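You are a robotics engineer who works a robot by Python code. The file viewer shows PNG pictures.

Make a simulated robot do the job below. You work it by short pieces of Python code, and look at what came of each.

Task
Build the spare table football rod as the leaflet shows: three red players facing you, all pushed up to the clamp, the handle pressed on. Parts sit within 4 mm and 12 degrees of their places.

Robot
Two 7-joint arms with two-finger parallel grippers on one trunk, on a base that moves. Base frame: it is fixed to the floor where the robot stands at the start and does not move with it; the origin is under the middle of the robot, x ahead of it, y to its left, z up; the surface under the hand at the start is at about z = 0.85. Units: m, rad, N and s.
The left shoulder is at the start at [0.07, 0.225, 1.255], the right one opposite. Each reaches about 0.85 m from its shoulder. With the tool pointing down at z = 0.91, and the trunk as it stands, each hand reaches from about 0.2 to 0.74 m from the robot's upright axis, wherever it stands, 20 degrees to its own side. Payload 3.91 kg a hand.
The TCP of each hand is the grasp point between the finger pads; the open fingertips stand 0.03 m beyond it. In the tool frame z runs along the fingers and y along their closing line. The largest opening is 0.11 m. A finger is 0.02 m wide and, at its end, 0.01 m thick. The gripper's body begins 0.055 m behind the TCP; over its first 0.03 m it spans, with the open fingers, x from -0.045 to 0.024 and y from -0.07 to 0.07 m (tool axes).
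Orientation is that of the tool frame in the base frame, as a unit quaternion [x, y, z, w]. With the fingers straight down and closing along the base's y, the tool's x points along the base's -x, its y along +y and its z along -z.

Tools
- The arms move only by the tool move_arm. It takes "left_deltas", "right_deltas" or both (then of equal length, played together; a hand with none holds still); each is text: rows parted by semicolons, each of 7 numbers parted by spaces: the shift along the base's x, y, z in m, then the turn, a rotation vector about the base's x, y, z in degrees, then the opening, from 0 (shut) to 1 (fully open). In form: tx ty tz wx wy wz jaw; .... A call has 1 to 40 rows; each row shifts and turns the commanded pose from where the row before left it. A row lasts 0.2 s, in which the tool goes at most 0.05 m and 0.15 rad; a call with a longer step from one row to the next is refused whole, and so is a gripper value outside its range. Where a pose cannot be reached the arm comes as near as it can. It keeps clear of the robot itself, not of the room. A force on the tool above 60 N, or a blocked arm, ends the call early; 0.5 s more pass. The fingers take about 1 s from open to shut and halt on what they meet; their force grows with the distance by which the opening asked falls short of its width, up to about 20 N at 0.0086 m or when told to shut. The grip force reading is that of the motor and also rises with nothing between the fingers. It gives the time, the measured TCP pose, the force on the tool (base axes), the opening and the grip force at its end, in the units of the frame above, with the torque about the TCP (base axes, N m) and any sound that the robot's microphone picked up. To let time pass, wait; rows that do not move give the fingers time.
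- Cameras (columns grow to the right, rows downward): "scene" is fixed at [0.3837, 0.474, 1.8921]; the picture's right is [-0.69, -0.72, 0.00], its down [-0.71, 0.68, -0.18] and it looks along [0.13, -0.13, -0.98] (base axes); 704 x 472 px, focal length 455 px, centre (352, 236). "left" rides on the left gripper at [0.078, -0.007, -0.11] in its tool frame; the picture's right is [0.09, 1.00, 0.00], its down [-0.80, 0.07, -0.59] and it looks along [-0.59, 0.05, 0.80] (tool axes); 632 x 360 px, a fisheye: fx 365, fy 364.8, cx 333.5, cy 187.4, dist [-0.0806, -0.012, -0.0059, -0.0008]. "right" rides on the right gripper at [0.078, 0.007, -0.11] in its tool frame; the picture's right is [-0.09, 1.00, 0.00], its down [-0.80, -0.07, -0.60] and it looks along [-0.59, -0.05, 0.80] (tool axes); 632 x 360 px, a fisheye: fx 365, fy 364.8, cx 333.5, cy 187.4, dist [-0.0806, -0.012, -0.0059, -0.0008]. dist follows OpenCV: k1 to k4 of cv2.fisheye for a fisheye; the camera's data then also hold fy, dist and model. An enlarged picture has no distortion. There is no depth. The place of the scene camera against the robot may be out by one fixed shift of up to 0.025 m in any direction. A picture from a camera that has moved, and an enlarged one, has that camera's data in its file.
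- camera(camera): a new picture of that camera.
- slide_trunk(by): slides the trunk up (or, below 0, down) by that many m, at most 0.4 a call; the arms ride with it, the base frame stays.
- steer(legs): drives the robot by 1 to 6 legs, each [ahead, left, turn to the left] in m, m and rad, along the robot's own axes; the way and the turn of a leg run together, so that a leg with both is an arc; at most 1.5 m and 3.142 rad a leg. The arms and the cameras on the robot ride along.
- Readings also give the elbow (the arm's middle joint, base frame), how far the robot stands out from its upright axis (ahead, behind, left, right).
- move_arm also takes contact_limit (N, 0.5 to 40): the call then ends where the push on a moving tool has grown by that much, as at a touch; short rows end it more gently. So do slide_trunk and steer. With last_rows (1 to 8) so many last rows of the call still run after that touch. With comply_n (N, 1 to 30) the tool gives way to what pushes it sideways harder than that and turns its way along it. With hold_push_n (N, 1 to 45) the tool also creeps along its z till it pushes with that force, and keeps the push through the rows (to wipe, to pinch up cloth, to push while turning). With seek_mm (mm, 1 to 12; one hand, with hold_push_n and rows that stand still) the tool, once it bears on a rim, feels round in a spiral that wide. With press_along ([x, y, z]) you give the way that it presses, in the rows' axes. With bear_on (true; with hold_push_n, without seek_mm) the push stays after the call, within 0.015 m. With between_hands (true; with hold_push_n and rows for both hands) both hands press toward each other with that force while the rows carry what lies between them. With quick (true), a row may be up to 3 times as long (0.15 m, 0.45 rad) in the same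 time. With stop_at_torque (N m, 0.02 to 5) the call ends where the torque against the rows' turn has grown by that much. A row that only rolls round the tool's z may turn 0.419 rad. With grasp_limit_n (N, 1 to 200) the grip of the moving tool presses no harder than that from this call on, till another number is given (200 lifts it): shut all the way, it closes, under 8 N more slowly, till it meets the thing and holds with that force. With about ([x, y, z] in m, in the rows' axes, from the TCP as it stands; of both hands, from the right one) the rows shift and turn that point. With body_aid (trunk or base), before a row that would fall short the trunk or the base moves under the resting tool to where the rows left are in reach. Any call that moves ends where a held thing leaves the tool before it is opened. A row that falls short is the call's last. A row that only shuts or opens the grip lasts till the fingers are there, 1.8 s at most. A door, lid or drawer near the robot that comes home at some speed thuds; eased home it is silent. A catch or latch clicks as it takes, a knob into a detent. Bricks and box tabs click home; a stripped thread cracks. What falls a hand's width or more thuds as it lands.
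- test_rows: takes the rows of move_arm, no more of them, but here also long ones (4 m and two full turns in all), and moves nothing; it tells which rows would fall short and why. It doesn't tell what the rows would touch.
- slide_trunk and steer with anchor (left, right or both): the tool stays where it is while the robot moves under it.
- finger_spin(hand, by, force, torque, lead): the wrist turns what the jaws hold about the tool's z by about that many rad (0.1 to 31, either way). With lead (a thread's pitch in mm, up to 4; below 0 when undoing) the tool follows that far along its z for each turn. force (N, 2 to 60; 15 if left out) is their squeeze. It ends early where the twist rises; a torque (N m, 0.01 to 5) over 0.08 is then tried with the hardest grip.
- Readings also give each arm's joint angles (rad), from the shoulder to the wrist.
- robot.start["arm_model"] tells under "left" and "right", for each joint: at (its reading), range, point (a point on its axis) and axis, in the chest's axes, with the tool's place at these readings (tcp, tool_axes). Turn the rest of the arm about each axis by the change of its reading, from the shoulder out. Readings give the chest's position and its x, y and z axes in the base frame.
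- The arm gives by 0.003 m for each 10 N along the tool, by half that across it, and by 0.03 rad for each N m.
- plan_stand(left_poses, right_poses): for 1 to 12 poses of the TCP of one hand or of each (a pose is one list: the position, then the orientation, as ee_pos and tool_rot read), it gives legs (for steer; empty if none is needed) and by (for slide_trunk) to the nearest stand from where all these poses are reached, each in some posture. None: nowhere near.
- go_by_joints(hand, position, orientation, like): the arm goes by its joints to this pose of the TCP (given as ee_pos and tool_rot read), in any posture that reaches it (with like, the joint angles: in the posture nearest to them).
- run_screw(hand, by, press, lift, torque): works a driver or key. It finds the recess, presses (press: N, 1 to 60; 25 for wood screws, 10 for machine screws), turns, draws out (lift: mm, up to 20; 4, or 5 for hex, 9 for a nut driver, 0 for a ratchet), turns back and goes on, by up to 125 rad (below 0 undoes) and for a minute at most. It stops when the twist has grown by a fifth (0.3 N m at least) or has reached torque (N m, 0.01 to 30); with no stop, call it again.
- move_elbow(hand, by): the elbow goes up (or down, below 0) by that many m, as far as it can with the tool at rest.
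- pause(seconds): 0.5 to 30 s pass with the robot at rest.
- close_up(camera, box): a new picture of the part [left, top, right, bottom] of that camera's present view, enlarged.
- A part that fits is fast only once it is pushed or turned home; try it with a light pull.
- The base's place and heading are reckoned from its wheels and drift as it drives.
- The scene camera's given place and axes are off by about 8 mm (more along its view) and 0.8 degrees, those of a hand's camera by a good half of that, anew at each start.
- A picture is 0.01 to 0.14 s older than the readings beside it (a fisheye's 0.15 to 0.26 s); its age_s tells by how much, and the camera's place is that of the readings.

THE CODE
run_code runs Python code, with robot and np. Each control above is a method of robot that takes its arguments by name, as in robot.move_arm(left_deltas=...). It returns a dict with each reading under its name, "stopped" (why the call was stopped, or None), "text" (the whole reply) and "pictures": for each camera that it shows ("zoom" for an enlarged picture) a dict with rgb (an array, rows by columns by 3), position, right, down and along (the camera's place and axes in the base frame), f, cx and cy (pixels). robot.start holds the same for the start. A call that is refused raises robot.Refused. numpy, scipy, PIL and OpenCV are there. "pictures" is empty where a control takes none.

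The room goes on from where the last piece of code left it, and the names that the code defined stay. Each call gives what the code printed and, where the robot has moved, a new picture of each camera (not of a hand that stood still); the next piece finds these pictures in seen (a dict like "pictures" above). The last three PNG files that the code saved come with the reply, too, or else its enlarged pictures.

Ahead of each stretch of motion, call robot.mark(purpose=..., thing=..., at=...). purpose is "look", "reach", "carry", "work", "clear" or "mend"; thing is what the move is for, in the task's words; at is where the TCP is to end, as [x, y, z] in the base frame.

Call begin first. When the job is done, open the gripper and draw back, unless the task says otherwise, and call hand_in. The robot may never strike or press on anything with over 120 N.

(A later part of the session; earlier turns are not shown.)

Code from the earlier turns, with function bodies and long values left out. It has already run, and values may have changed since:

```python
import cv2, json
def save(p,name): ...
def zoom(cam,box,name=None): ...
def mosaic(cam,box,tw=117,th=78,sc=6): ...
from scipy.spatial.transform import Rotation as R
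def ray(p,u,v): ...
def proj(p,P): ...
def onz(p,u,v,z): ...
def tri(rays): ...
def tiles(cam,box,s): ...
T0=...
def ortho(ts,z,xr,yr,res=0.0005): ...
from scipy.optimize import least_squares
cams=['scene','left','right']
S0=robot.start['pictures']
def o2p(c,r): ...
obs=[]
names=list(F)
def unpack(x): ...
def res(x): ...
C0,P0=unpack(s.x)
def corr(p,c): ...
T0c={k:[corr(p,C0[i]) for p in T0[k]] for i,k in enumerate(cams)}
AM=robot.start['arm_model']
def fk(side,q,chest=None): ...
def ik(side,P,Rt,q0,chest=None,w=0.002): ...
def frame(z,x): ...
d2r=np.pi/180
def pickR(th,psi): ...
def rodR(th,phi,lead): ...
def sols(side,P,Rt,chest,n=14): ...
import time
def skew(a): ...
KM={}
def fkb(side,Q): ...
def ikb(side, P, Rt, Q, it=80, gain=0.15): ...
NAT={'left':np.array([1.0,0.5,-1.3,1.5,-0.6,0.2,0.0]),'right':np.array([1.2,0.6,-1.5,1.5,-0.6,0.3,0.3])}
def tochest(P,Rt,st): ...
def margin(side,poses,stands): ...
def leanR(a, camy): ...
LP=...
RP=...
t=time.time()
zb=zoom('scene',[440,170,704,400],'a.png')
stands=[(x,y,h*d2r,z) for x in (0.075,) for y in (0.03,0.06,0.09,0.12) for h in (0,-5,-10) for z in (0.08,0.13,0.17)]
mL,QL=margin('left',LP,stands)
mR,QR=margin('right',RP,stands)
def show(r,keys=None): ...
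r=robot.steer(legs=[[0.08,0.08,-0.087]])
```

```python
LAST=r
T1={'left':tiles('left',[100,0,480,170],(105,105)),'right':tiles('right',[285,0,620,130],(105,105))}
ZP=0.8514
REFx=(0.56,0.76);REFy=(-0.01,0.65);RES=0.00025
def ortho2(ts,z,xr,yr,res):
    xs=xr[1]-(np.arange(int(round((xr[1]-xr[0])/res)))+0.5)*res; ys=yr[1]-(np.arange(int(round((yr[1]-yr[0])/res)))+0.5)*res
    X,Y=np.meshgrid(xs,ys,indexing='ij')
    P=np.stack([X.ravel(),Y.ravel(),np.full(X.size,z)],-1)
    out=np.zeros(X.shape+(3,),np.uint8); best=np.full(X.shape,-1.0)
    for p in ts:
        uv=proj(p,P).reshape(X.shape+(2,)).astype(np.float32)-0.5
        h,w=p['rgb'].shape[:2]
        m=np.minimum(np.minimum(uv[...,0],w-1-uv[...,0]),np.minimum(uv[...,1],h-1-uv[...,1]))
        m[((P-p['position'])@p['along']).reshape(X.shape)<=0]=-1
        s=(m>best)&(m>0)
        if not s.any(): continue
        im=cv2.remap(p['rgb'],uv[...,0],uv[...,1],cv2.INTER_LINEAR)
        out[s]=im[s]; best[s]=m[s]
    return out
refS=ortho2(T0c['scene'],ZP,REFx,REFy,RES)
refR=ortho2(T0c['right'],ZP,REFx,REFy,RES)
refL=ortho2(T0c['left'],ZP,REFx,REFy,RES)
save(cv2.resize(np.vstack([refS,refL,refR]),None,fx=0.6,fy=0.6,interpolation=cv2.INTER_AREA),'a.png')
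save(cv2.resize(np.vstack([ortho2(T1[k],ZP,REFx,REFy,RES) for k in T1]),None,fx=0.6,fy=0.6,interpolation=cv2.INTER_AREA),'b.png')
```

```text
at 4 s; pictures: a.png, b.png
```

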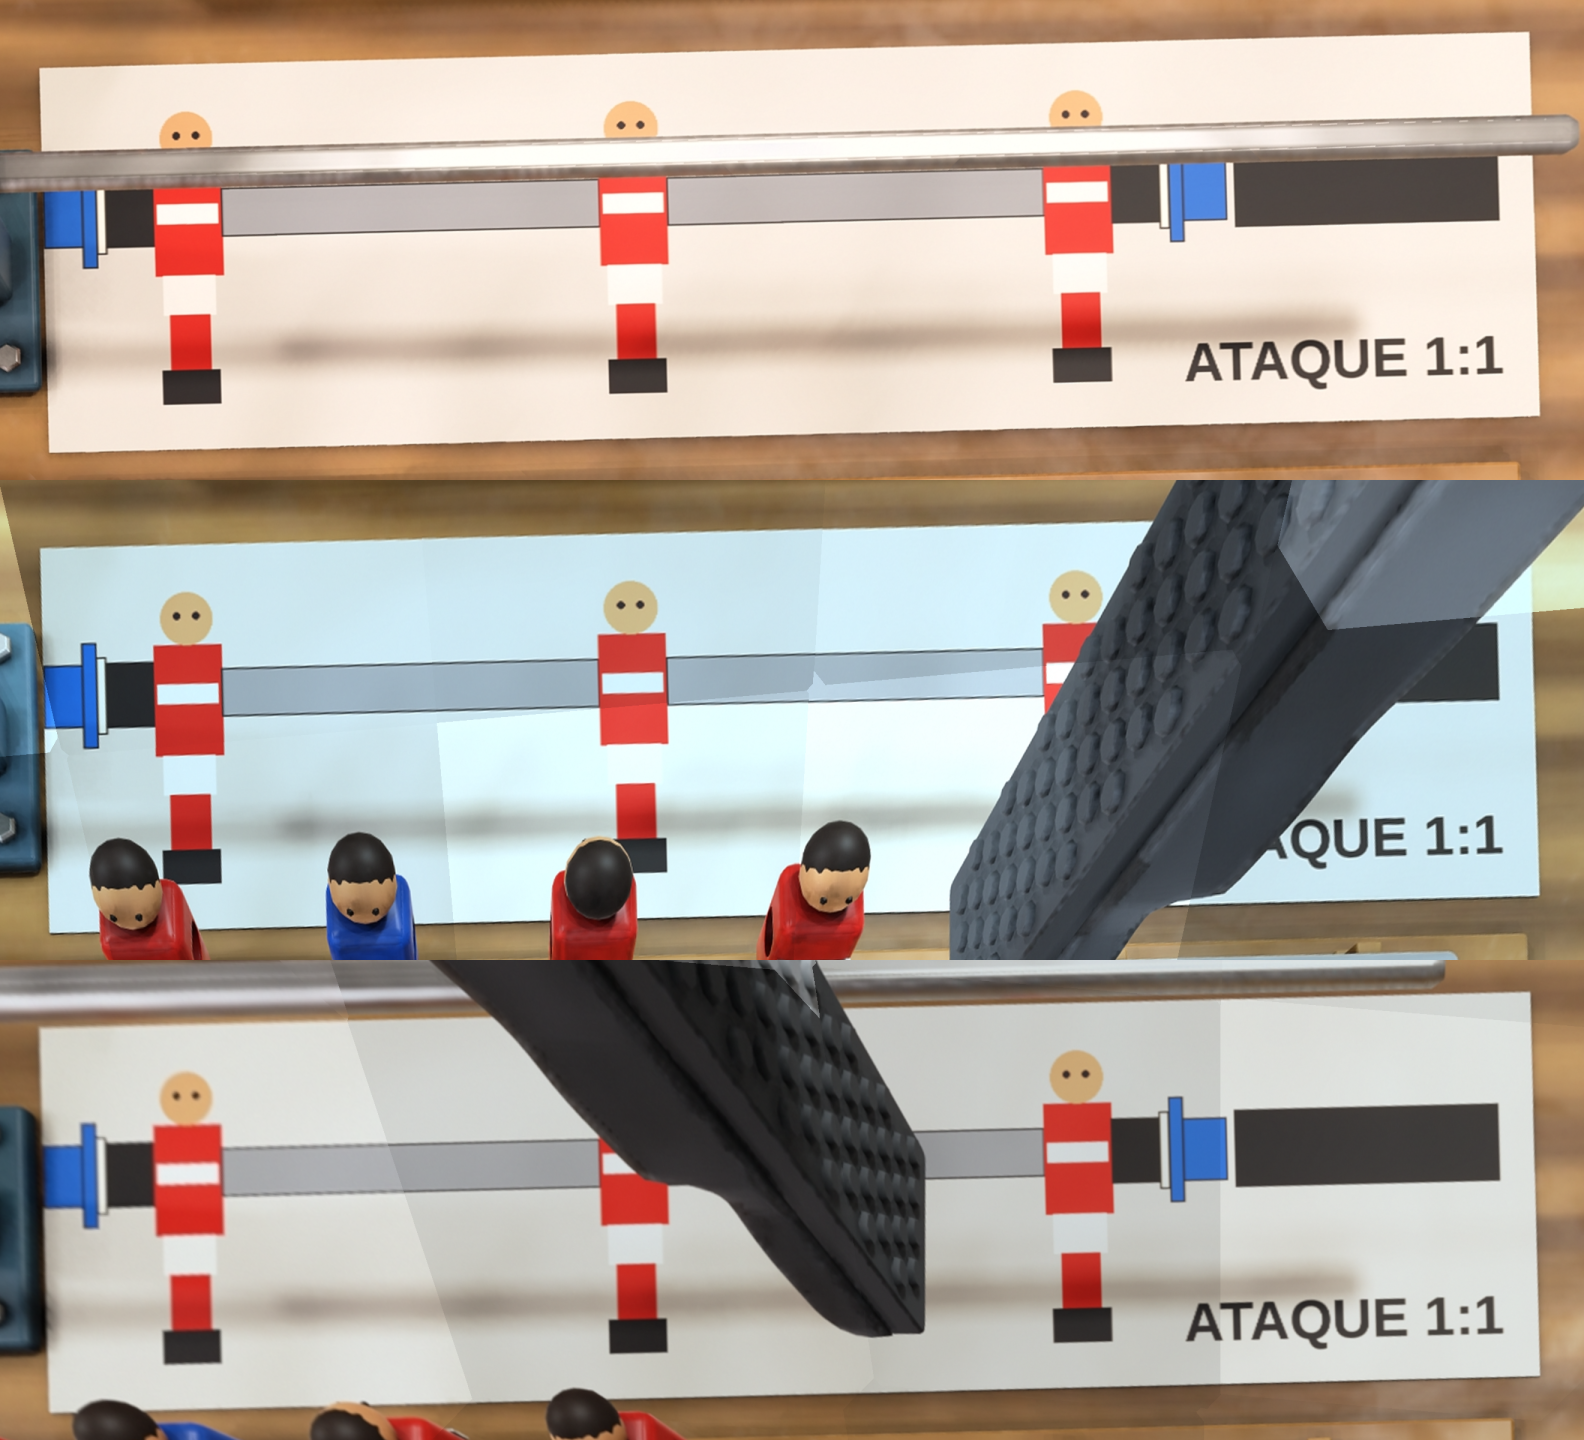

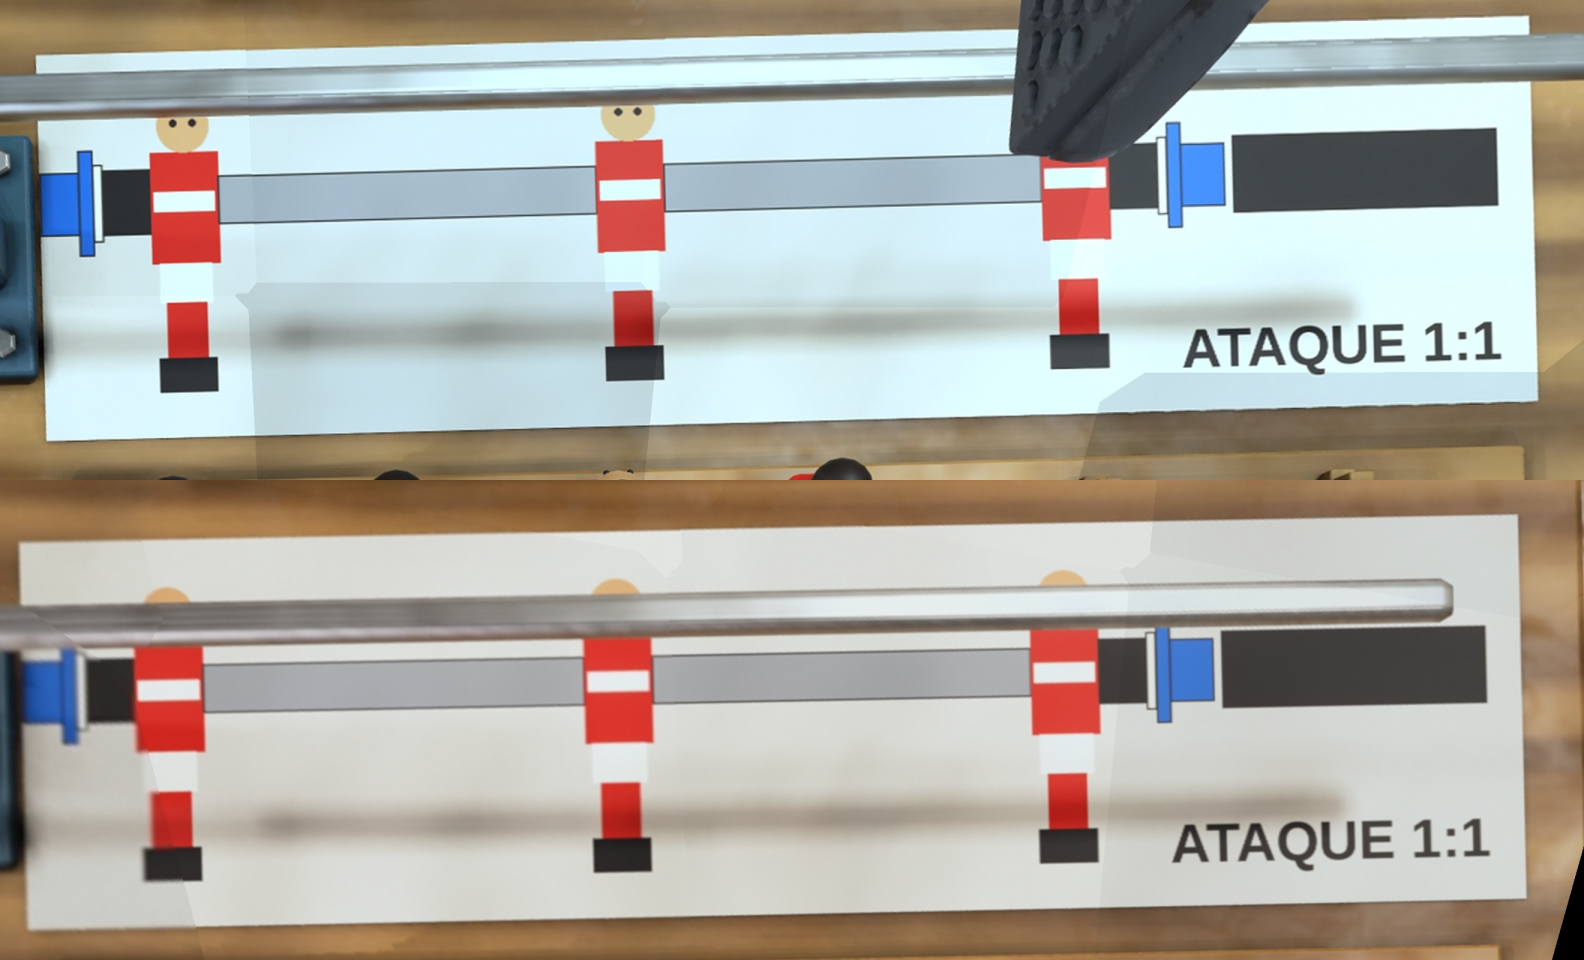

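```python
def gray(im): return im[...,1].astype(np.float32)*0.6+im[...,2].astype(np.float32)*0.4
fS=[(163,404),(221,403),(163,370),(221,369),(171,315),(210,314),(156,276),(223,274),(222,235),(609,393),(667,392),(609,359),(667,358),(616,304),(656,303),(601,265),(668,263),(600,226),(668,224),
    (1053,382),(1112,381),(1053,348),(1112,347),(1061,293),(1100,292),(1046,254),(1113,252),(1045,215),(1235,226),(1499,219),(1177,240),(90,267),(49,452),(1539,415),(40,69),(1529,32),
    (1192,378),(1232,345),(1270,365),(1310,376),(1350,368),(1395,346),(1440,368),(1462,358),(1495,342)]
fR=[(186,136),(153,166),(221,164),(1076,114),(1043,145),(1111,143),(1175,138),(1234,150),(1498,144),(89,164),(1077,192),(188,214)]
fL=[(630,125),(598,154),(666,153),(632,203)]
HT=22
FT=[]
for lst,ref in ((fS,refS),(fR,refR),(fL,refL)):
    for (u,v) in lst:
        c=int(round(u/0.6));r_=int(round(v/0.6))
        FT.append(dict(P=np.array([REFx[1]-(r_+0.5)*RES,REFy[1]-(c+0.5)*RES,ZP]),T=gray(ref[r_-HT:r_+HT+1,c-HT:c+HT+1])))
def Rcam(p):
    return R.from_matrix(np.stack([p['right'],p['down'],p['along']],1)).as_matrix()
CAL={'left':np.zeros(6),'right':np.zeros(6),'scene':np.zeros(6),'ep0':np.zeros(3),'paper':np.zeros(4)}
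for i,k in enumerate(cams):
    Rc=Rcam(S0[k]); CAL[k]=np.r_[Rc.T@C0[i,:3],Rc.T@C0[i,3:]]
def campose(cam,pos,Rc,ep=1,cal=None,nu=None):
    cal=cal or CAL; c=cal[cam] if nu is None else cal[cam]+nu
    o=pos+Rc@c[:3]; Rr=Rc@R.from_rotvec(c[3:]).as_matrix()
    if ep==0 and cam!='scene':
        e=cal['ep0'];Rz=R.from_euler('z',e[2]).as_matrix(); o=Rz@o+[e[0],e[1],0]; Rr=Rz@Rr
    return o,Rr
def cp(cam,p,ep=1,nu=None):
    q=dict(p);o,Rr=campose(cam,np.array(p['position'],float),Rcam(p),ep,nu=nu)
    q['position']=o;q['right'],q['down'],q['along']=Rr.T; return q
def paperP(P,cal=None):
    e=(cal or CAL)['paper'];c=np.array([0.65,0.32,ZP]);return (P-c)@R.from_euler('z',e[3]).as_matrix().T+c+e[:3]
FP=np.array([f['P'] for f in FT])
VIEWS=[]
def matchview(v,SR=40,thr=0.88):
    ts=[cp(v['cam'],p,v['ep'],v['nu']) for p in v['tiles']]; out=[]
    n=HT+SR; g=-(np.arange(-n,n+1))*RES
    X,Y=np.meshgrid(g,g,indexing='ij'); G=np.stack([X.ravel(),Y.ravel(),0*X.ravel()],-1)
    PP=paperP(FP)
    for i,f in enumerate(FT):
        best=None
        for p in ts:
            if (PP[i]-p['position'])@p['along']<=0: continue
            uv=proj(p,PP[i])[0];h,w=p['rgb'].shape[:2];m=min(uv[0],w-uv[0],uv[1],h-uv[1])
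            if m>15 and (best is None or m>best[0]): best=(m,p)
        if best is None: continue
        p=best[1]; uv=proj(p,G+PP[i]).reshape(X.shape+(2,)).astype(np.float32)-0.5
        im=gray(cv2.remap(p['rgb'],uv[...,0],uv[...,1],cv2.INTER_LINEAR,borderMode=cv2.BORDER_REPLICATE))
        c=cv2.matchTemplate(im,f['T'],cv2.TM_CCOEFF_NORMED); a,b=np.unravel_index(c.argmax(),c.shape)
        if c[a,b]<thr or min(a,b)<1 or max(a,b)>2*SR-1: continue
        da=0.5*(c[a-1,b]-c[a+1,b])/(c[a-1,b]-2*c[a,b]+c[a+1,b]);db=0.5*(c[a,b-1]-c[a,b+1])/(c[a,b-1]-2*c[a,b]+c[a,b+1])
        Q=PP[i]-np.array([a+da-SR,b+db-SR,0])*RES
        d=Rcam(p).T@(Q-p['position']); out.append((i,d/np.linalg.norm(d)))
    v['obs']=out; return len(out)
def addview(cam,ts,ep=1,name=''):
    v=dict(cam=cam,tiles=ts,ep=ep,pos=np.array(ts[0]['position'],float),Rc=Rcam(ts[0]),nu=np.zeros(6),name=name,pts=[],obs=[]);VIEWS.append(v);return v
for k in cams: addview(k,T0[k],0,'start')
for k in T1: addview(k,T1[k],1,'stand')
# manual 3D points
for n,i,o,d in obs:
    if not n.startswith('p'): VIEWS[i]['pts'].append((n,VIEWS[i]['Rc'].T@d,0.0005 if not (n.startswith('h') or n.startswith('tube')) else 0.0015))
PTS={n:P0[n].copy() for n in names if not n.startswith('p')}
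def BA(verbose=True):
    pn=list(PTS); nv=len(VIEWS)
    def unp(x):
        cal={'left':x[0:6],'right':x[6:12],'scene':x[12:18],'ep0':x[18:21],'paper':x[21:25]}
        return cal,x[25:25+6*nv].reshape(nv,6),dict(zip(pn,x[25+6*nv:].reshape(-1,3)))
    pre=[(np.array([i for i,_ in v['obs']],int),np.array([d for _,d in v['obs']]).reshape(-1,3)) for v in VIEWS]
    def f(x,det=False):
        cal,nu,P=unp(x);r=[];PP=paperP(FP,cal);info=[]
        for v,n_,(ii,dd) in zip(VIEWS,nu,pre):
            o,Rr=campose(v['cam'],v['pos'],v['Rc'],v['ep'],cal,n_)
            if len(ii):
                D=dd@Rr.T;V=PP[ii]-o;E=V-D*np.sum(V*D,1)[:,None]
                e=E/0.0002; s_=np.sqrt(np.sum(e**2,1)); r.append((e/((1+(s_/2.5)**2)**0.35)[:,None]).ravel())
                info.append(np.median(np.linalg.norm(E,axis=1)))
            else: info.append(0)
            for n,d,sg in v['pts']:
                D=Rr@d;V=P[n]-o;r.append((V-D*(V@D))/sg)
            r.append(n_/np.array([3e-4]*3+[8e-4]*3))
        r+=[cal['left']/np.array([.003]*3+[.005]*3),cal['right']/np.array([.003]*3+[.005]*3),cal['scene']/np.array([.016]*3+[.008]*3),cal['ep0']/np.array([.005,.005,.01])]
        r.append(np.concatenate([(P[n]-PTS[n])/0.5 for n in pn]))
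        return info if det else np.concatenate(r)
    x0=np.r_[CAL['left'],CAL['right'],CAL['scene'],CAL['ep0'],CAL['paper'],np.concatenate([v['nu'] for v in VIEWS]),np.concatenate([PTS[n] for n in pn])]
    s=least_squares(f,x0,x_scale=1e-3,max_nfev=25);cal,nu,P=unp(s.x)
    for k in cal: CAL[k]=cal[k].copy()
    for v,n_ in zip(VIEWS,nu): v['nu']=n_.copy()
    for n in pn: PTS[n]=P[n].copy()
    sd=np.sqrt(np.diag(np.linalg.inv(s.jac.T@s.jac)))
    if verbose:
        for k,a,b in (('left',0,6),('right',6,12),('scene',12,18),('ep0',18,21),('paper',21,25)): print(k,(CAL[k]*1e3).round(1),'+-',(sd[a:b]*1e3).round(1))
        for v,e in zip(VIEWS,f(s.x,True)): print(v['cam'],v['name'],len(v['obs']),'%.2f mm'%(e*1e3),(v['nu']*1e3).round(1))
        print('cost',s.cost)
t=time.time()
print([matchview(v) for v in VIEWS]); BA(); print([matchview(v,12) for v in VIEWS]); BA(); print(time.time()-t)
```

```text
[51, 40, 56, 55, 49]
left [-1.  -1.9 -2.2  4.  -1.6  2.5] +- [2.1 2.2 2.1 1.  1.9 2.6]
right [ 1.2  2.4  2.2 -0.3 -5.9 -5.1] +- [2.1 2.2 2.1 1.  1.9 2.6]
scene [ 0.  15.9  1.6 -1.3  0.9  1. ] +- [2.6 2.6 2.2 1.6 1.6 3.2]
ep0 [ 0.4  1.6 -1.2] +- [0.6 0.7 0.8]
paper [ 0.5  0.9 -0.2 -1.1] +- [2.2 2.2 2.1 3.1]
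scene start 51 0.01 mm [-0.  0.  0. -0.  0.  0.]
left start 40 0.07 mm [-0.2 -0.2 -0.5  0.8 -1.5 -0.2]
right start 56 0.11 mm [ 0.3  0.3  0.3 -1.8 -0.4  0.4]
left stand 55 0.08 mm [ 0.2  0.2  0.5 -0.7  1.5  0.3]
right stand 49 0.12 mm [-0.3 -0.3 -0.3  1.7  0.2 -0.6]
cost 130.8453302782307
[51, 40, 56, 53, 48]
left [-1.  -1.9 -2.1  3.9 -1.6  2.5] +- [2.1 2.2 2.1 1.  1.9 2.6]
right [ 1.3  2.4  2.2 -0.4 -5.9 -5.1] +- [2.1 2.2 2.1 1.  1.9 2.6]
scene [-0.  15.9  1.6 -1.3  0.9  1. ] +- [2.6 2.6 2.2 1.6 1.6 3.2]
ep0 [ 0.4  1.6 -1.2] +- [0.6 0.7 0.8]
paper [ 0.6  0.9 -0.2 -1.1] +- [2.2 2.2 2.1 3.1]
scene start 51 0.01 mm [-0.  0.  0. -0.  0.  0.]
left start 40 0.07 mm [-0.2 -0.2 -0.5  0.9 -1.6 -0.2]
right start 56 0.10 mm [ 0.3  0.3  0.3 -1.7 -0.4  0.4]
left stand 53 0.08 mm [ 0.2  0.2  0.5 -0.8  1.5  0.3]
right stand 48 0.12 mm [-0.2 -0.3 -0.3  1.7  0.2 -0.5]
cost 97.63702926196066
8.779523372650146
at 4 s; pictures: none, as the robot has not moved
```

```python
def chest():
    return np.array(LAST['chest position']),R.from_matrix(np.array(LAST['chest axes']).T).as_matrix()
def qnow(side): return np.array(LAST[side+'_joint angles'])
def solve(side,poses,q0=None,it=80):
    c,Rc=chest()
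    Ps=np.array([Rc.T@(np.array(P)-c) for P,_ in poses]);Rs=np.array([Rc.T@Rt for _,Rt in poses])
    if q0 is not None:
        Q,e,m,pts=ikb(side,Ps,Rs,np.tile(q0,(len(Ps),1)),it);return Q,e,m,pts@Rc.T+c
    res_=[]
    for j7 in (-1.5,1.5):
        q=NAT[side].copy();q[6]=j7;res_.append(ikb(side,Ps,Rs,np.tile(q,(len(Ps),1)),it))
    sc=[np.where(a[1]<1e-3,a[2],-1) for a in res_];s=sc[1]>sc[0]
    o=[np.where(s.reshape((-1,)+(1,)*(a.ndim-1)),b,a) for a,b in zip(*res_)]
    return o[0],o[1],o[2],o[3]@Rc.T+c
for n in ('b1','w1','k1','w2','k2','b2','h1','h2','h3'): print(n,PTS[n])
ps=[(PTS['b1']-pickR(55,psi)[:,2]*0.021,pickR(55,psi)) for psi in (-40,-20,0,20,40)]
ps+=[(np.array([0.662,y,0.982])-rodR(55,ph,True)[:,2]*0.021,rodR(55,ph,True)) for ph in (35,50,65) for y in (0.03,0.18)]
Q,e,m,pts=solve('left',ps)
for a in zip(Q,e,m,pts): print(a[0].round(2),'%.4f %.2f'%(a[1],a[2]),'elbow',a[3][3].round(2),'wrist',a[3][5].round(2))
ps=[([x,y,z],leanR(a,-1)) for (x,y,z,a) in [(0.58,-0.15,1.03,25),(0.55,-0.15,1.05,25),(0.52,-0.12,1.05,25),(0.48,0.15,0.893,25),(0.535,0.15,0.893,25),(0.662,-0.04,0.99,25),(0.66,0.165,0.99,25)]]
Q,e,m,pts=solve('right',ps)
for a in zip(Q,e,m,pts): print(a[0].round(2),'%.4f %.2f'%(a[1],a[2]),'elbow',a[3][3].round(2),'wrist',a[3][5].round(2))
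```

```text
b1 [0.41   0.5008 0.8918]
w1 [0.4082 0.5732 0.8722]
k1 [0.4633 0.4318 0.8796]
w2 [0.4134 0.3565 0.871 ]
k2 [0.4924 0.2681 0.8799]
b2 [0.4175 0.2124 0.8915]
h1 [0.5152 0.5607 0.9709]
h2 [0.5176 0.4098 0.9695]
h3 [0.5204 0.3345 0.9712]
[ 0.08  1.48 -1.62  1.45  0.85  0.5  -1.93] 0.0000 0.61 elbow [0.21 0.59 1.35] wrist [0.28 0.61 1.01]
[-0.01  1.47 -1.61  1.61  0.98  0.13 -1.84] 0.0000 0.48 elbow [0.21 0.59 1.34] wrist [0.25 0.56 1.01]
[-0.09  1.41 -1.55  1.74  1.08 -0.23 -1.81] 0.0000 0.39 elbow [0.2  0.59 1.33] wrist [0.24 0.5  1.01]
[-0.18  1.31 -1.41  1.83  1.17 -0.58 -1.83] 0.0000 0.30 elbow [0.19 0.58 1.3 ] wrist [0.25 0.44 1.01]
[-0.31  1.13 -1.13  1.85  1.28 -0.86 -1.96] 0.0000 0.18 elbow [0.17 0.56 1.25] wrist [0.28 0.39 1.01]
[ 0.88  0.67 -1.65  1.64  0.19 -0.42 -0.05] 0.0000 0.88 elbow [0.39 0.45 1.23] wrist [0.52 0.15 1.08]
[ 0.8   1.04 -1.56  1.73  0.17 -0.14 -0.07] 0.0000 0.78 elbow [0.32 0.53 1.27] wrist [0.52 0.3  1.08]
[ 0.51  0.55 -0.93  1.61 -0.42 -0.48 -0.13] 0.0000 0.90 elbow [0.33 0.43 1.17] wrist [0.55 0.15 1.11]
[ 0.44  0.94 -0.87  1.71 -0.44 -0.18 -0.04] 0.0000 0.81 elbow [0.29 0.52 1.23] wrist [0.55 0.3  1.11]
[ 1.13  0.62 -1.6   1.53 -0.5  -0.21  0.59] 0.0000 0.96 elbow [0.43 0.43 1.28] wrist [0.59 0.15 1.14]
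[ 1.08  0.98 -1.55  1.62 -0.5   0.01  0.43] 0.0000 0.89 elbow [0.36 0.52 1.31] wrist [0.59 0.3  1.14]
[ 1.53  0.84 -1.9   1.54 -0.94  0.33  0.66] 0.0000 0.52 elbow [ 0.34 -0.38  1.38] wrist [ 0.58 -0.23  1.2 ]
[ 1.57  0.94 -1.89  1.7  -0.97  0.29  0.7 ] 0.0000 0.50 elbow [ 0.31 -0.4   1.39] wrist [ 0.55 -0.23  1.22]
[ 1.54  0.96 -1.86  1.84 -0.96  0.2   0.79] 0.0000 0.51 elbow [ 0.31 -0.4   1.38] wrist [ 0.52 -0.2   1.22]
[ 1.04  0.19 -1.77  1.38 -0.78 -0.22  0.93] 0.0000 0.59 elbow [ 0.39 -0.21  1.24] wrist [0.48 0.07 1.07]
[ 0.88  0.11 -1.42  1.11 -0.96 -0.29  0.62] 0.0000 0.51 elbow [ 0.37 -0.19  1.2 ] wrist [0.54 0.07 1.07]
[ 1.44  0.36 -1.92  1.06 -0.87  0.41  0.73] 0.0000 0.59 elbow [ 0.42 -0.27  1.35] wrist [ 0.66 -0.12  1.16]
[ 1.4  -0.19 -1.99  0.69 -0.82  0.44  0.98] 0.0000 0.21 elbow [ 0.43 -0.1   1.33] wrist [0.66 0.08 1.16]
at 4 s; pictures: none, as the robot has not moved
```

```python
def jpath(side,q1,n=11):
    c,Rc=chest();Q=np.linspace(qnow(side),q1,n);p,r_,pts,_=fkb(side,Q)
    for a,b,d in zip(p@Rc.T+c,Rc@r_,pts@Rc.T+c): print('tcp',a.round(3),'z',b[:,2].round(2),'cam',(a+b@[0.078,0,-0.11]).round(2),'elbow',d[3].round(2),'wrist',d[5].round(2))
RW=(np.array([0.57,-0.14,1.04]),leanR(25,-1))
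qR=solve('right',[RW])[0][0];print(qR);jpath('right',qR)
Rb=pickR(55,-25)
Gb=np.array([PTS['b1'][0],PTS['b1'][1],0.8888])-Rb[:,2]*0.021
PREb=Gb-Rb[:,2]*0.04+[0,0,0.035]
qL=solve('left',[(PREb,Rb)])[0][0];print(qL,PREb);jpath('left',qL)
```

```text
[ 1.5522  0.8577 -1.8997  1.6123 -0.947   0.3102  0.7031]
tcp [0.527 0.114 1.419] z [-0. -0. -1.] cam [0.45 0.12 1.53] elbow [ 0.26 -0.1   1.66] wrist [0.53 0.11 1.61]
tcp [0.546 0.105 1.397] z [-0.03  0.1  -0.99] cam [0.48 0.13 1.51] elbow [ 0.29 -0.13  1.65] wrist [0.55 0.09 1.59]
tcp [0.565 0.093 1.371] z [-0.06  0.2  -0.98] cam [0.52 0.13 1.49] elbow [ 0.32 -0.16  1.63] wrist [0.58 0.05 1.56]
tcp [0.582 0.078 1.342] z [-0.07  0.29 -0.95] cam [0.57 0.12 1.47] elbow [ 0.35 -0.2   1.61] wrist [0.6  0.02 1.52]
tcp [0.597 0.058 1.309] z [-0.07  0.36 -0.93] cam [0.62 0.09 1.44] elbow [ 0.37 -0.23  1.58] wrist [ 0.61 -0.01  1.49]
tcp [0.609 0.035 1.272] z [-0.07  0.42 -0.9 ] cam [0.67 0.04 1.39] elbow [ 0.38 -0.26  1.55] wrist [ 0.62 -0.05  1.44]
tcp [0.616 0.008 1.23 ] z [-0.05  0.46 -0.89] cam [ 0.69 -0.01  1.34] elbow [ 0.38 -0.29  1.51] wrist [ 0.63 -0.08  1.4 ]
tcp [ 0.617 -0.023  1.185] z [-0.03  0.48 -0.87] cam [ 0.7  -0.08  1.28] elbow [ 0.38 -0.32  1.48] wrist [ 0.62 -0.12  1.35]
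tcp [ 0.61  -0.059  1.137] z [-0.01  0.48 -0.88] cam [ 0.68 -0.15  1.21] elbow [ 0.37 -0.34  1.44] wrist [ 0.61 -0.15  1.3 ]
tcp [ 0.595 -0.098  1.088] z [-0.    0.46 -0.89] cam [ 0.63 -0.21  1.15] elbow [ 0.36 -0.37  1.41] wrist [ 0.6  -0.19  1.26]
tcp [ 0.57 -0.14  1.04] z [-0.    0.42 -0.91] cam [ 0.57 -0.26  1.11] elbow [ 0.33 -0.39  1.38] wrist [ 0.57 -0.22  1.21]
[ 0.1096  1.6489 -1.8122  1.7264  1.0454  0.26   -1.8576] [0.3647 0.5219 0.9588]
tcp [0.469 0.488 1.389] z [-0.01 -0.   -1.  ] cam [0.39 0.49 1.5 ] elbow [0.17 0.48 1.63] wrist [0.47 0.49 1.58]
tcp [0.494 0.517 1.333] z [ 0.05 -0.09 -0.99] cam [0.42 0.56 1.44] elbow [0.18 0.5  1.61] wrist [0.48 0.53 1.52]
tcp [0.512 0.539 1.275] z [ 0.12 -0.17 -0.98] cam [0.45 0.62 1.37] elbow [0.19 0.52 1.59] wrist [0.49 0.57 1.46]
tcp [0.521 0.554 1.215] z [ 0.2  -0.25 -0.95] cam [0.48 0.65 1.3 ] elbow [0.19 0.54 1.57] wrist [0.48 0.6  1.4 ]
tcp [0.521 0.561 1.157] z [ 0.28 -0.31 -0.91] cam [0.5  0.67 1.24] elbow [0.2  0.55 1.55] wrist [0.47 0.62 1.33]
tcp [0.512 0.563 1.103] z [ 0.36 -0.36 -0.86] cam [0.51 0.67 1.19] elbow [0.2  0.57 1.52] wrist [0.44 0.63 1.27]
tcp [0.496 0.56  1.056] z [ 0.45 -0.39 -0.8 ] cam [0.5  0.66 1.15] elbow [0.2  0.58 1.5 ] wrist [0.41 0.63 1.21]
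tcp [0.471 0.553 1.016] z [ 0.53 -0.4  -0.75] cam [0.48 0.64 1.12] elbow [0.2  0.58 1.47] wrist [0.37 0.63 1.16]
tcp [0.44  0.543 0.987] z [ 0.61 -0.4  -0.69] cam [0.44 0.61 1.1 ] elbow [0.2  0.59 1.45] wrist [0.32 0.62 1.12]
tcp [0.404 0.532 0.967] z [ 0.68 -0.38 -0.63] cam [0.38 0.58 1.09] elbow [0.2  0.59 1.42] wrist [0.28 0.6  1.09]
tcp [0.365 0.522 0.959] z [ 0.74 -0.35 -0.57] cam [0.32 0.54 1.09] elbow [0.2  0.59 1.4 ] wrist [0.22 0.59 1.07]
at 4 s; pictures: none, as the robot has not moved
```

```python
def quat(Rt): return [float(v) for v in R.from_matrix(Rt).as_quat()]
def fl(a): return [float(v) for v in a]
def upd(r):
    global LAST
    LAST={**LAST,**{k:v for k,v in r.items() if k!='pictures'}}; return r
robot.mark(purpose='reach',thing='the spacer tubes, waiting by the free end of the rod',at=fl(RW[0]))
r=upd(robot.go_by_joints(hand='right',position=fl(RW[0]),orientation=quat(RW[1]),like=fl(qR)));show(r,['right'])
PREb=np.array([0.362,0.523,0.995])
qL=solve('left',[(PREb,Rb)],q0=np.array([-0.1,1.45,-1.55,1.7,1.0,0.2,-1.85]),it=20)[0][0];print(qL)
robot.mark(purpose='reach',thing='first blue bearing',at=fl(Gb))
r=upd(robot.go_by_joints(hand='left',position=fl(PREb),orientation=quat(Rb),like=fl(qL)));show(r)
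print(r['text'])
```

```text
t=9.5 stopped=None
right [ 0.5695 -0.1402  1.0407] [ 0.691 -0.689 -0.154 -0.155] F [-0.3, -0.4, -0.5] T [0.01, 0.0, 0.0] gap 0.1099 0.1 q [1.497, 0.859, -1.822, 1.597, -0.991, 0.288, 0.675]
[-0.1008  1.7563 -1.6247  1.8119  1.0722  0.2678 -1.829 ]
t=14.6 stopped=None
left [0.3624 0.5213 0.9953] [ 0.867 -0.19   0.45   0.1  ] F [0.2, 1.2, -0.4] T [-0.01, -0.03, 0.0] gap 0.1099 0.1 q [-0.175, 1.761, -1.571, 1.824, 1.096, 0.253, -1.829]
right [ 0.5694 -0.1401  1.0406] [ 0.691 -0.689 -0.154 -0.155] F [0.2, 0.7, -0.1] T [0.0, 0.05, -0.03] gap 0.1099 0.0 q [1.497, 0.857, -1.822, 1.593, -0.991, 0.29, 0.674]
clock: 14.6
left_ee_pos: [0.3624, 0.5213, 0.9953]
left_tool_rot: [0.867, -0.19, 0.45, 0.1]
left_wrist_force: [0.2, 1.2, -0.4]
left_torque: [-0.01, -0.03, 0.0]
left_finger_gap: 0.1099
left_grip_force: 0.1
left_joint angles: [-0.175, 1.761, -1.571, 1.824, 1.096, 0.253, -1.829]
left_elbow: [0.2054, 0.5893, 1.4294]
right_ee_pos: [0.5694, -0.1401, 1.0406]
right_tool_rot: [0.691, -0.689, -0.154, -0.155]
right_wrist_force: [0.2, 0.7, -0.1]
right_torque: [0.0, 0.05, -0.03]
right_finger_gap: 0.1099
right_grip_force: 0.0
right_joint angles: [1.497, 0.857, -1.822, 1.593, -0.991, 0.29, 0.674]
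right_elbow: [0.3252, -0.3872, 1.3747]
trunk travel left (down, up): [-0.889, 0.051]
robot x, y, heading: [0.0841, 0.0738, -0.089]
stands out: [0.576, 0.265, 0.573, 0.515]
chest position: [0.0893, 0.0729, 1.3947]
chest axes: [[0.9961, -0.0882, -0.005], [0.0882, 0.9961, 0.0011], [0.0049, -0.0016, 1.0]]
at 15 s; pictures: scene, right, left
```

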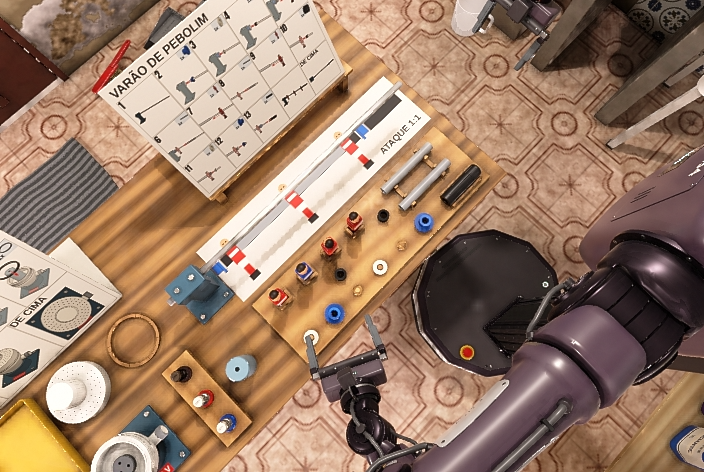

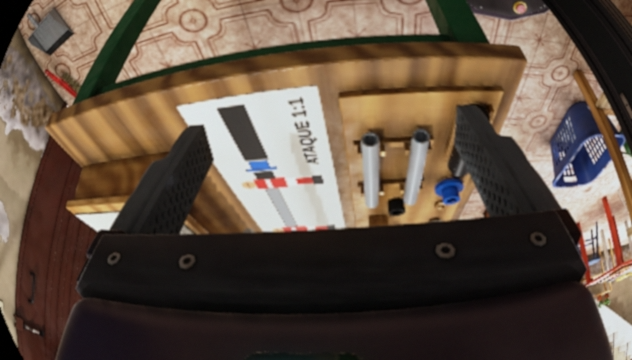

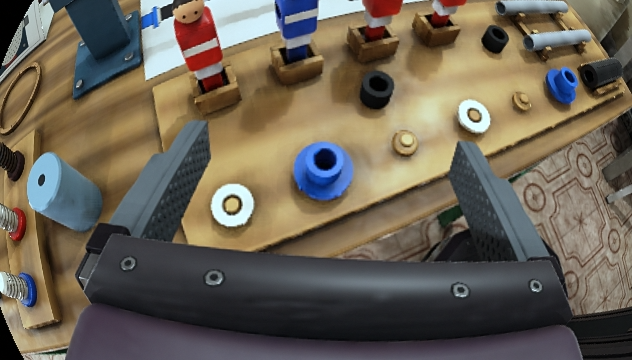

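```python
from scipy.optimize import minimize
from scipy.ndimage import map_coordinates, gaussian_filter
def besttile(v,P):
    best=None
    for p0 in v['tiles']:
        p=cp(v['cam'],p0,v['ep'],v['nu'])
        if (P-p['position'])@p['along']<=0: continue
        uv=proj(p,P)[0];h,w=p['rgb'].shape[:2];m=min(uv[0],w-uv[0],uv[1],h-uv[1])
        if m>10 and (best is None or m>best[0]): best=(m,p)
    return None if best is None else best[1]
def patch(p,C,e1,e2,half,res):
    n=int(half/res);g=np.arange(-n,n+1)*res;A,B=np.meshgrid(g,g,indexing='ij')
    uv=proj(p,C+A.reshape(-1,1)*e1+B.reshape(-1,1)*e2).reshape(A.shape+(2,)).astype(np.float32)-0.5
    return cv2.remap(p['rgb'],uv[...,0],uv[...,1],cv2.INTER_LINEAR,borderMode=cv2.BORDER_REPLICATE),n
def circfit(p,C,radii,e1=np.array([-1.,0,0]),e2=np.array([0,-1.,0]),search=0.004,res=0.0002,freescale=True):
    im,n=patch(p,C,e1,e2,max(radii)+search+0.004,res)
    f=np.sqrt(im.astype(float)+4)
    gy=np.stack([gaussian_filter(f[...,c],1.3,order=(1,0)) for c in range(3)]);gx=np.stack([gaussian_filter(f[...,c],1.3,order=(0,1)) for c in range(3)])
    th=np.linspace(0,2*np.pi,72,endpoint=False);cs,sn=np.cos(th),np.sin(th)
    def sc(x):
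        s_=0
        for r_ in radii:
            a=n+x[0]+r_/res*x[2]*cs;b=n+x[1]+r_/res*x[2]*sn
            g=np.stack([map_coordinates(gy[c],[a,b],order=1)*cs+map_coordinates(gx[c],[a,b],order=1)*sn for c in range(3)])
            s_+=np.sqrt(np.linalg.norm(g,axis=0)+0.02).mean()
        return -s_
    S_=int(search/res);cand=min(((sc((a,b,1)),a,b) for a in range(-S_,S_+1,2) for b in range(-S_,S_+1,2)))
    if freescale:
        x=minimize(lambda x:sc((x[0],x[1],1+x[2]*0.02)),[cand[1],cand[2],0],method='Nelder-Mead',options=dict(initial_simplex=np.array([cand[1],cand[2],0])+np.vstack([np.zeros(3),np.eye(3)]),xatol=0.02)).x
    else:
        x=np.r_[minimize(lambda x:sc((x[0],x[1],1)),[cand[1],cand[2]],method='Nelder-Mead',options=dict(initial_simplex=np.array([cand[1],cand[2]])+np.vstack([np.zeros(2),np.eye(2)]),xatol=0.02)).x,0]
    k=1+x[2]*0.02;ov=im.copy()
    for r_ in radii:
        for t_ in th[::2]: ov[int(round(n+x[0]+r_/res*k*np.cos(t_))),int(round(n+x[1]+r_/res*k*np.sin(t_)))]=(0,255,0)
    return C+(x[0]*e1+x[1]*e2)*res,k,cv2.resize(ov,(260,260),interpolation=cv2.INTER_NEAREST if ov.shape[0]<260 else cv2.INTER_AREA)
RAD={'w':[0.016,0.0082],'b':[0.013,0.008],'k':[0.0135,0.008]}
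def addrings(v,ns,search=0.004):
    ovs=[]
    for n in ns:
        p=besttile(v,PTS[n])
        if p is None: ovs.append(np.zeros((260,260,3),np.uint8));continue
        C,k,ov=circfit(p,PTS[n],RAD[n[0]],search=search);d=Rcam(p).T@(C-p['position'])
        v['pts']=[a for a in v['pts'] if a[0]!=n]+[(n,d/np.linalg.norm(d),0.0002)]
        print(v['cam'],v['name'],n,((C-PTS[n])*1e3).round(1),'%.3f'%k);ovs.append(ov)
    return np.hstack(ovs)
vR2=addview('right',tiles('right',[175,80,480,230],(90,90)),1,'wait')
vL2=addview('left',tiles('left',[130,0,600,240],(105,105)),1,'preb1')
vS2=addview('scene',tiles('scene',[260,170,480,360],(117,78)),0,'scene2')
print(matchview(vR2),matchview(vL2),matchview(vS2,12))
rings=['w1','b1','k1','w2','k2','b2']
o=[addrings(v,rings) for v in (vS2,VIEWS[1],VIEWS[2],vL2)]
save(np.vstack(o),'a.png')
```

```text
36 19 11
scene scene2 w1 [-0.2  0.1  0. ] 1.008
scene scene2 b1 [-0.   0.4  0. ] 1.001
scene scene2 k1 [-0.2  0.4  0. ] 1.010
scene scene2 w2 [-0.  -0.1  0. ] 1.008
scene scene2 k2 [ 0.2 -0.1  0. ] 1.000
scene scene2 b2 [-0.5 -0.6  0. ] 1.009
left start w1 [0.1 0.2 0. ] 0.999
left start b1 [0.3 0.4 0. ] 1.004
left start k1 [0.4 0.4 0. ] 1.010
left start w2 [ 0.5 -0.1  0. ] 1.001
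left start k2 [ 0.1 -0.1  0. ] 1.004
left start b2 [-0.2 -0.6  0. ] 1.015
right start w1 [0.2 0.3 0. ] 1.003
right start b1 [0.1 0.7 0. ] 1.009
right start k1 [0.  0.5 0. ] 1.003
right start w2 [0.3 0.8 0. ] 1.003
right start k2 [0.1 0.1 0. ] 0.999
right start b2 [-0.4  0.4  0. ] 1.003
left preb1 w1 [2.5 1.6 0. ] 0.991
left preb1 b1 [2.5 1.7 0. ] 1.010
left preb1 k1 [2. 2. 0.] 1.005
left preb1 w2 [2.2 1.8 0. ] 0.997
left preb1 k2 [1.2 2.7 0. ] 1.002
left preb1 b2 [1.1 2.6 0. ] 1.014
at 15 s; pictures: a.png
```

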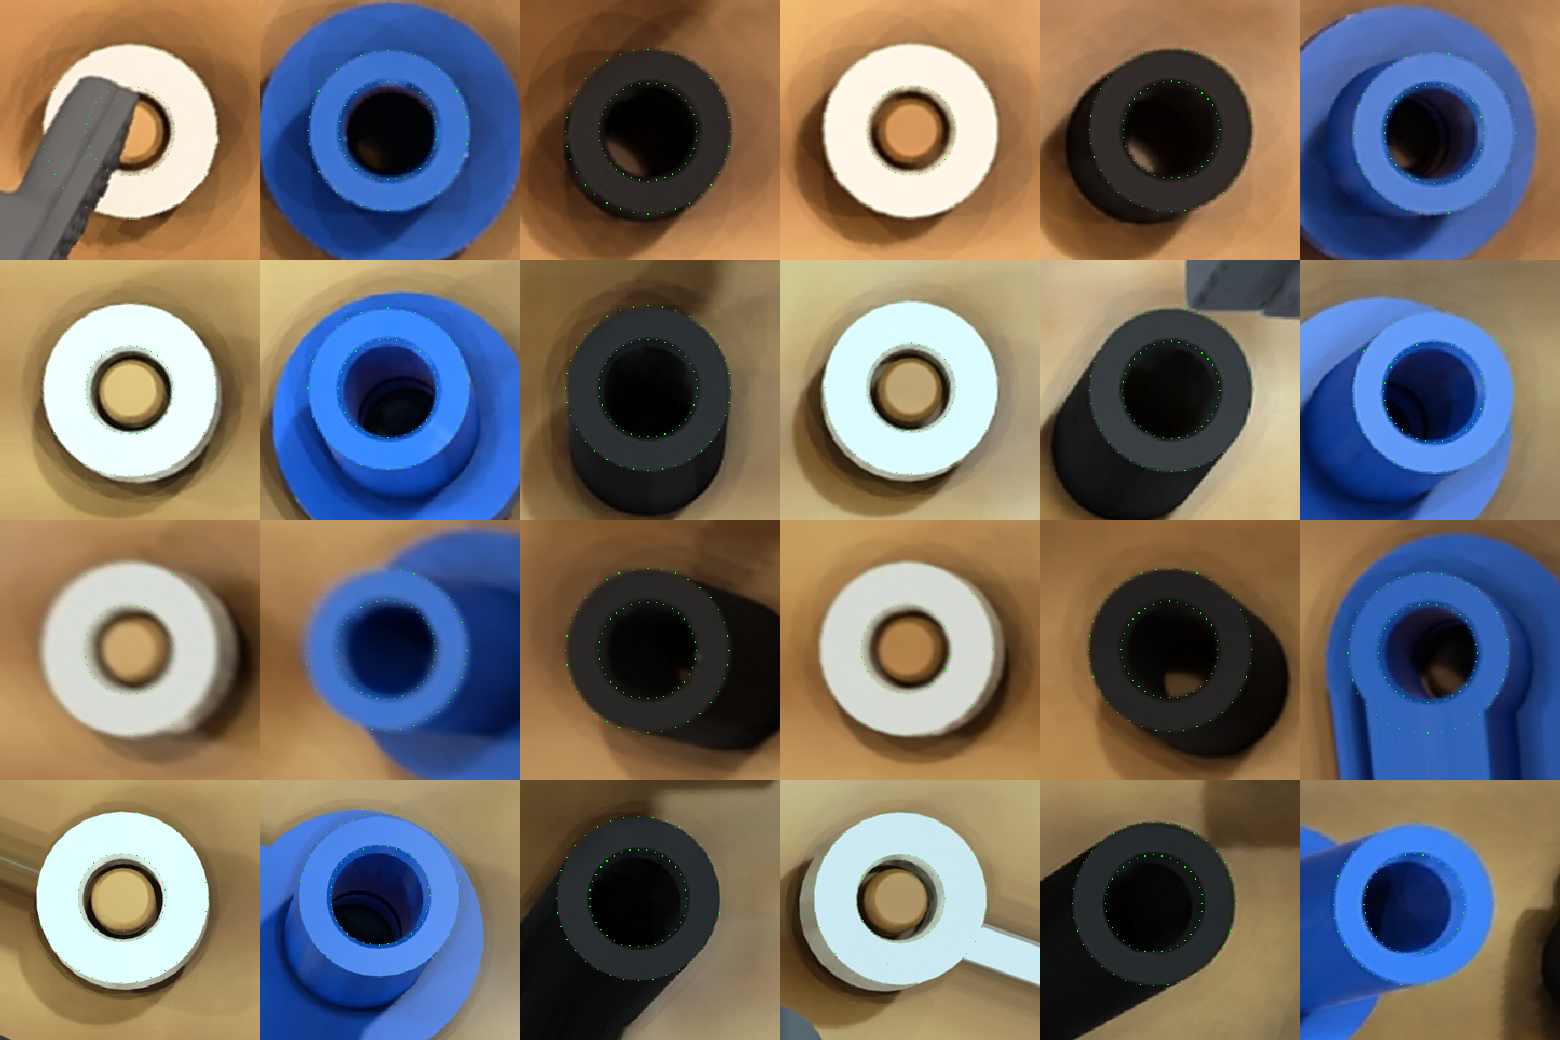

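```python
def campose(cam,pos,Rc,ep=1,cal=None,nu=None):
    cal=cal or CAL; c=cal[cam] if nu is None else cal[cam]+nu
    o=pos+Rc@c[:3]; Rr=Rc@R.from_rotvec(c[3:]).as_matrix()
    if ep!=1 and cam!='scene':
        e=cal['ep0'] if ep==0 else cal['ep2'];Rz=R.from_euler('z',e[2]).as_matrix(); o=Rz@o+[e[0],e[1],0]; Rr=Rz@Rr
    return o,Rr
CAL['ep2']=np.zeros(3)
for v in VIEWS:
    if v['name']=='stand': v['ep']=2
ROD=np.array([0.6622,0.9825,-0.0245,0.0,0.0568]) # x,z at y=0.056; slopes; tip y
def rodline(rod=None):
    rod=ROD if rod is None else rod
    u=np.array([rod[2],1,rod[3]]);u/=np.linalg.norm(u);o=np.array([rod[0],0.056,rod[1]]);return o+u*(rod[4]-0.056),u
def BA(verbose=True):
    pn=list(PTS); nv=len(VIEWS);N0=33
    def unp(x):
        cal={'left':x[0:6],'right':x[6:12],'scene':x[12:18],'ep0':x[18:21],'paper':x[21:25],'ep2':x[25:28]}
        return cal,x[28:33],x[N0:N0+6*nv].reshape(nv,6),dict(zip(pn,x[N0+6*nv:].reshape(-1,3)))
    pre=[(np.array([i for i,_ in v['obs']],int),np.array([d for _,d in v['obs']]).reshape(-1,3)) for v in VIEWS]
    def f(x,det=False):
        cal,rod,nu,P=unp(x);r=[];PP=paperP(FP,cal);info=[];tp,u=rodline(rod)
        for v,n_,(ii,dd) in zip(VIEWS,nu,pre):
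            o,Rr=campose(v['cam'],v['pos'],v['Rc'],v['ep'],cal,n_);inf=[0,[]]
            if len(ii):
                D=dd@Rr.T;V=PP[ii]-o;E=V-D*np.sum(V*D,1)[:,None]
                e=E/0.0002; s_=np.sqrt(np.sum(e**2,1)); r.append((e/((1+(s_/2.5)**2)**0.35)[:,None]).ravel())
                inf[0]=np.median(np.linalg.norm(E,axis=1))
            for n,d,sg in v['pts']:
                D=Rr@d;V=P[n]-o;r.append((V-D*(V@D))/sg)
            for kind,d in v.get('rod',[]):
                D=Rr@d
                if kind=='axis': nn=np.cross(D,u);e=np.array([(tp-o)@nn/np.linalg.norm(nn)])
                else: V=tp-o;e=V-D*(V@D)
                r.append(e/0.0003);inf[1].append(round(float(np.linalg.norm(e))*1e3,2))
            info.append(inf)
            r.append(n_/np.array([3e-4]*3+[1e-3]*3)*(10 if v['cam']=='scene' else 1))
        r+=[cal['left']/np.array([.003]*3+[.005]*3),cal['right']/np.array([.003]*3+[.005]*3),cal['scene']/np.array([.016]*3+[.008]*3),cal['ep0']/np.array([.005,.005,.01]),cal['ep2']/np.array([.002,.002,.003])]
        r.append(np.concatenate([(P[n]-PTS[n])/0.5 for n in pn]));r.append((rod-ROD)/np.array([.05,.05,.05,.05,.05]));r.append([rod[3]/0.002])
        return info if det else np.concatenate(r)
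    x0=np.r_[CAL['left'],CAL['right'],CAL['scene'],CAL['ep0'],CAL['paper'],CAL['ep2'],ROD,np.concatenate([v['nu'] for v in VIEWS]),np.concatenate([PTS[n] for n in pn])]
    s=least_squares(f,x0,x_scale=1e-3,max_nfev=12);cal,rod,nu,P=unp(s.x)
    for k in cal: CAL[k]=cal[k].copy()
    ROD[:]=rod
    for v,n_ in zip(VIEWS,nu): v['nu']=n_.copy()
    for n in pn: PTS[n]=P[n].copy()
    sd=np.sqrt(np.diag(np.linalg.inv(s.jac.T@s.jac)))
    if verbose:
        for k,a,b in (('left',0,6),('right',6,12),('scene',12,18),('ep0',18,21),('paper',21,25),('ep2',25,28)): print(k,(CAL[k]*1e3).round(1),'+-',(sd[a:b]*1e3).round(1))
        print('rod',ROD,(sd[28:33]*1e3).round(1))
        for v,e in zip(VIEWS,f(s.x,True)): print(v['cam'],v['name'],len(v['obs']),'%.2f mm'%(e[0]*1e3),e[1],(v['nu']*1e3).round(1))
        print('cost',s.cost)
vS2['pts']=[a for a in vS2['pts'] if a[0]!='w1']
BA()
for n in rings: print(n,PTS[n])
# rod strips: plane through the estimated axis, facing each camera
def rodstrip(v,s0,s1,res=0.0002,half=0.014):
    tp,u=rodline();o,_=campose(v['cam'],v['pos'],v['Rc'],v['ep'],nu=v['nu'])
    w=np.cross(u,tp-o);w/=np.linalg.norm(w)
    ss=np.arange(s0,s1,res);g=np.arange(-int(half/res),int(half/res)+1)*res
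    A,B=np.meshgrid(g,ss,indexing='ij');P=tp+A.reshape(-1,1)*w+B.reshape(-1,1)*u
    out=np.zeros(A.shape+(3,),np.uint8);best=np.full(A.shape,-1.0)
    for p0 in v['tiles']:
        p=cp(v['cam'],p0,v['ep'],v['nu']);uv=proj(p,P).reshape(A.shape+(2,)).astype(np.float32)-0.5;h,w_=p['rgb'].shape[:2]
        m=np.minimum(np.minimum(uv[...,0],w_-1-uv[...,0]),np.minimum(uv[...,1],h-1-uv[...,1]));s=(m>best)&(m>0)
        if s.any(): out[s]=cv2.remap(p['rgb'],uv[...,0],uv[...,1],cv2.INTER_LINEAR)[s];best[s]=m[s]
    for a in (-0.007,0.007): out[int(round((a+half)/res)),::6]=(0,255,0)
    if s0<0: out[::4,int(round(-s0/res))]=(0,255,0)
    return out,w
save(np.vstack([np.hstack([rodstrip(v,a,b)[0] for a,b in ((-0.01,0.05),(0.15,0.2),(0.3,0.35),(0.5,0.59))]) for v in VIEWS[:5]]),'a.png')
```

```text
left [-0.4 -3.4  1.6  3.3 -1.3  2.2] +- [0.9 0.5 0.9 0.7 0.7 1. ]
right [ 2.   1.7  6.1 -0.2 -7.1 -5.2] +- [0.9 0.7 0.9 0.8 0.9 1. ]
scene [-2.4 14.5  6.3 -0.3  1.1  3.2] +- [1.5 1.3 1.  1.2 1.1 0.9]
ep0 [ 2.1  1.5 -3.2] +- [0.9 1.4 1. ]
paper [ 4.4 -0.  -4.1 -3.2] +- [0.8 0.7 0.9 0.9]
ep2 [ 1.8 -0.1 -2.1] +- [0.9 1.4 1. ]
rod [ 0.6622  0.9825 -0.0245 -0.      0.0568] [50. 50. 50.  2. 50.]
scene start 51 0.02 mm [] [ 0.  0. -0. -0.  0. -0.]
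left start 40 0.06 mm [] [-0.2 -0.2 -0.2  1.  -2.1  0. ]
right start 56 0.10 mm [] [ 0.3  0.1  0.3 -1.4  0.6  0.5]
left stand 53 0.08 mm [] [ 0.   0.1  0.5 -0.6  1.3  0.5]
right stand 48 0.12 mm [] [-0.1 -0.3 -0.2  2.4  1.2 -0.6]
right wait 36 0.06 mm [] [-0.1  0.3 -0.  -1.  -2.1 -0.1]
left preb1 19 0.06 mm [] [ 0.2  0.1 -0.4 -0.2  0.7 -0.5]
scene scene2 11 0.03 mm [] [-0. -0.  0.  0. -0.  0.]
cost 155.0912021283645
w1 [0.4125 0.5729 0.8686]
b1 [0.4141 0.5007 0.8887]
k1 [0.4672 0.4316 0.8763]
w2 [0.4173 0.3563 0.8684]
k2 [0.4961 0.2676 0.8761]
b2 [0.4205 0.2119 0.8884]
at 15 s; pictures: a.png
```

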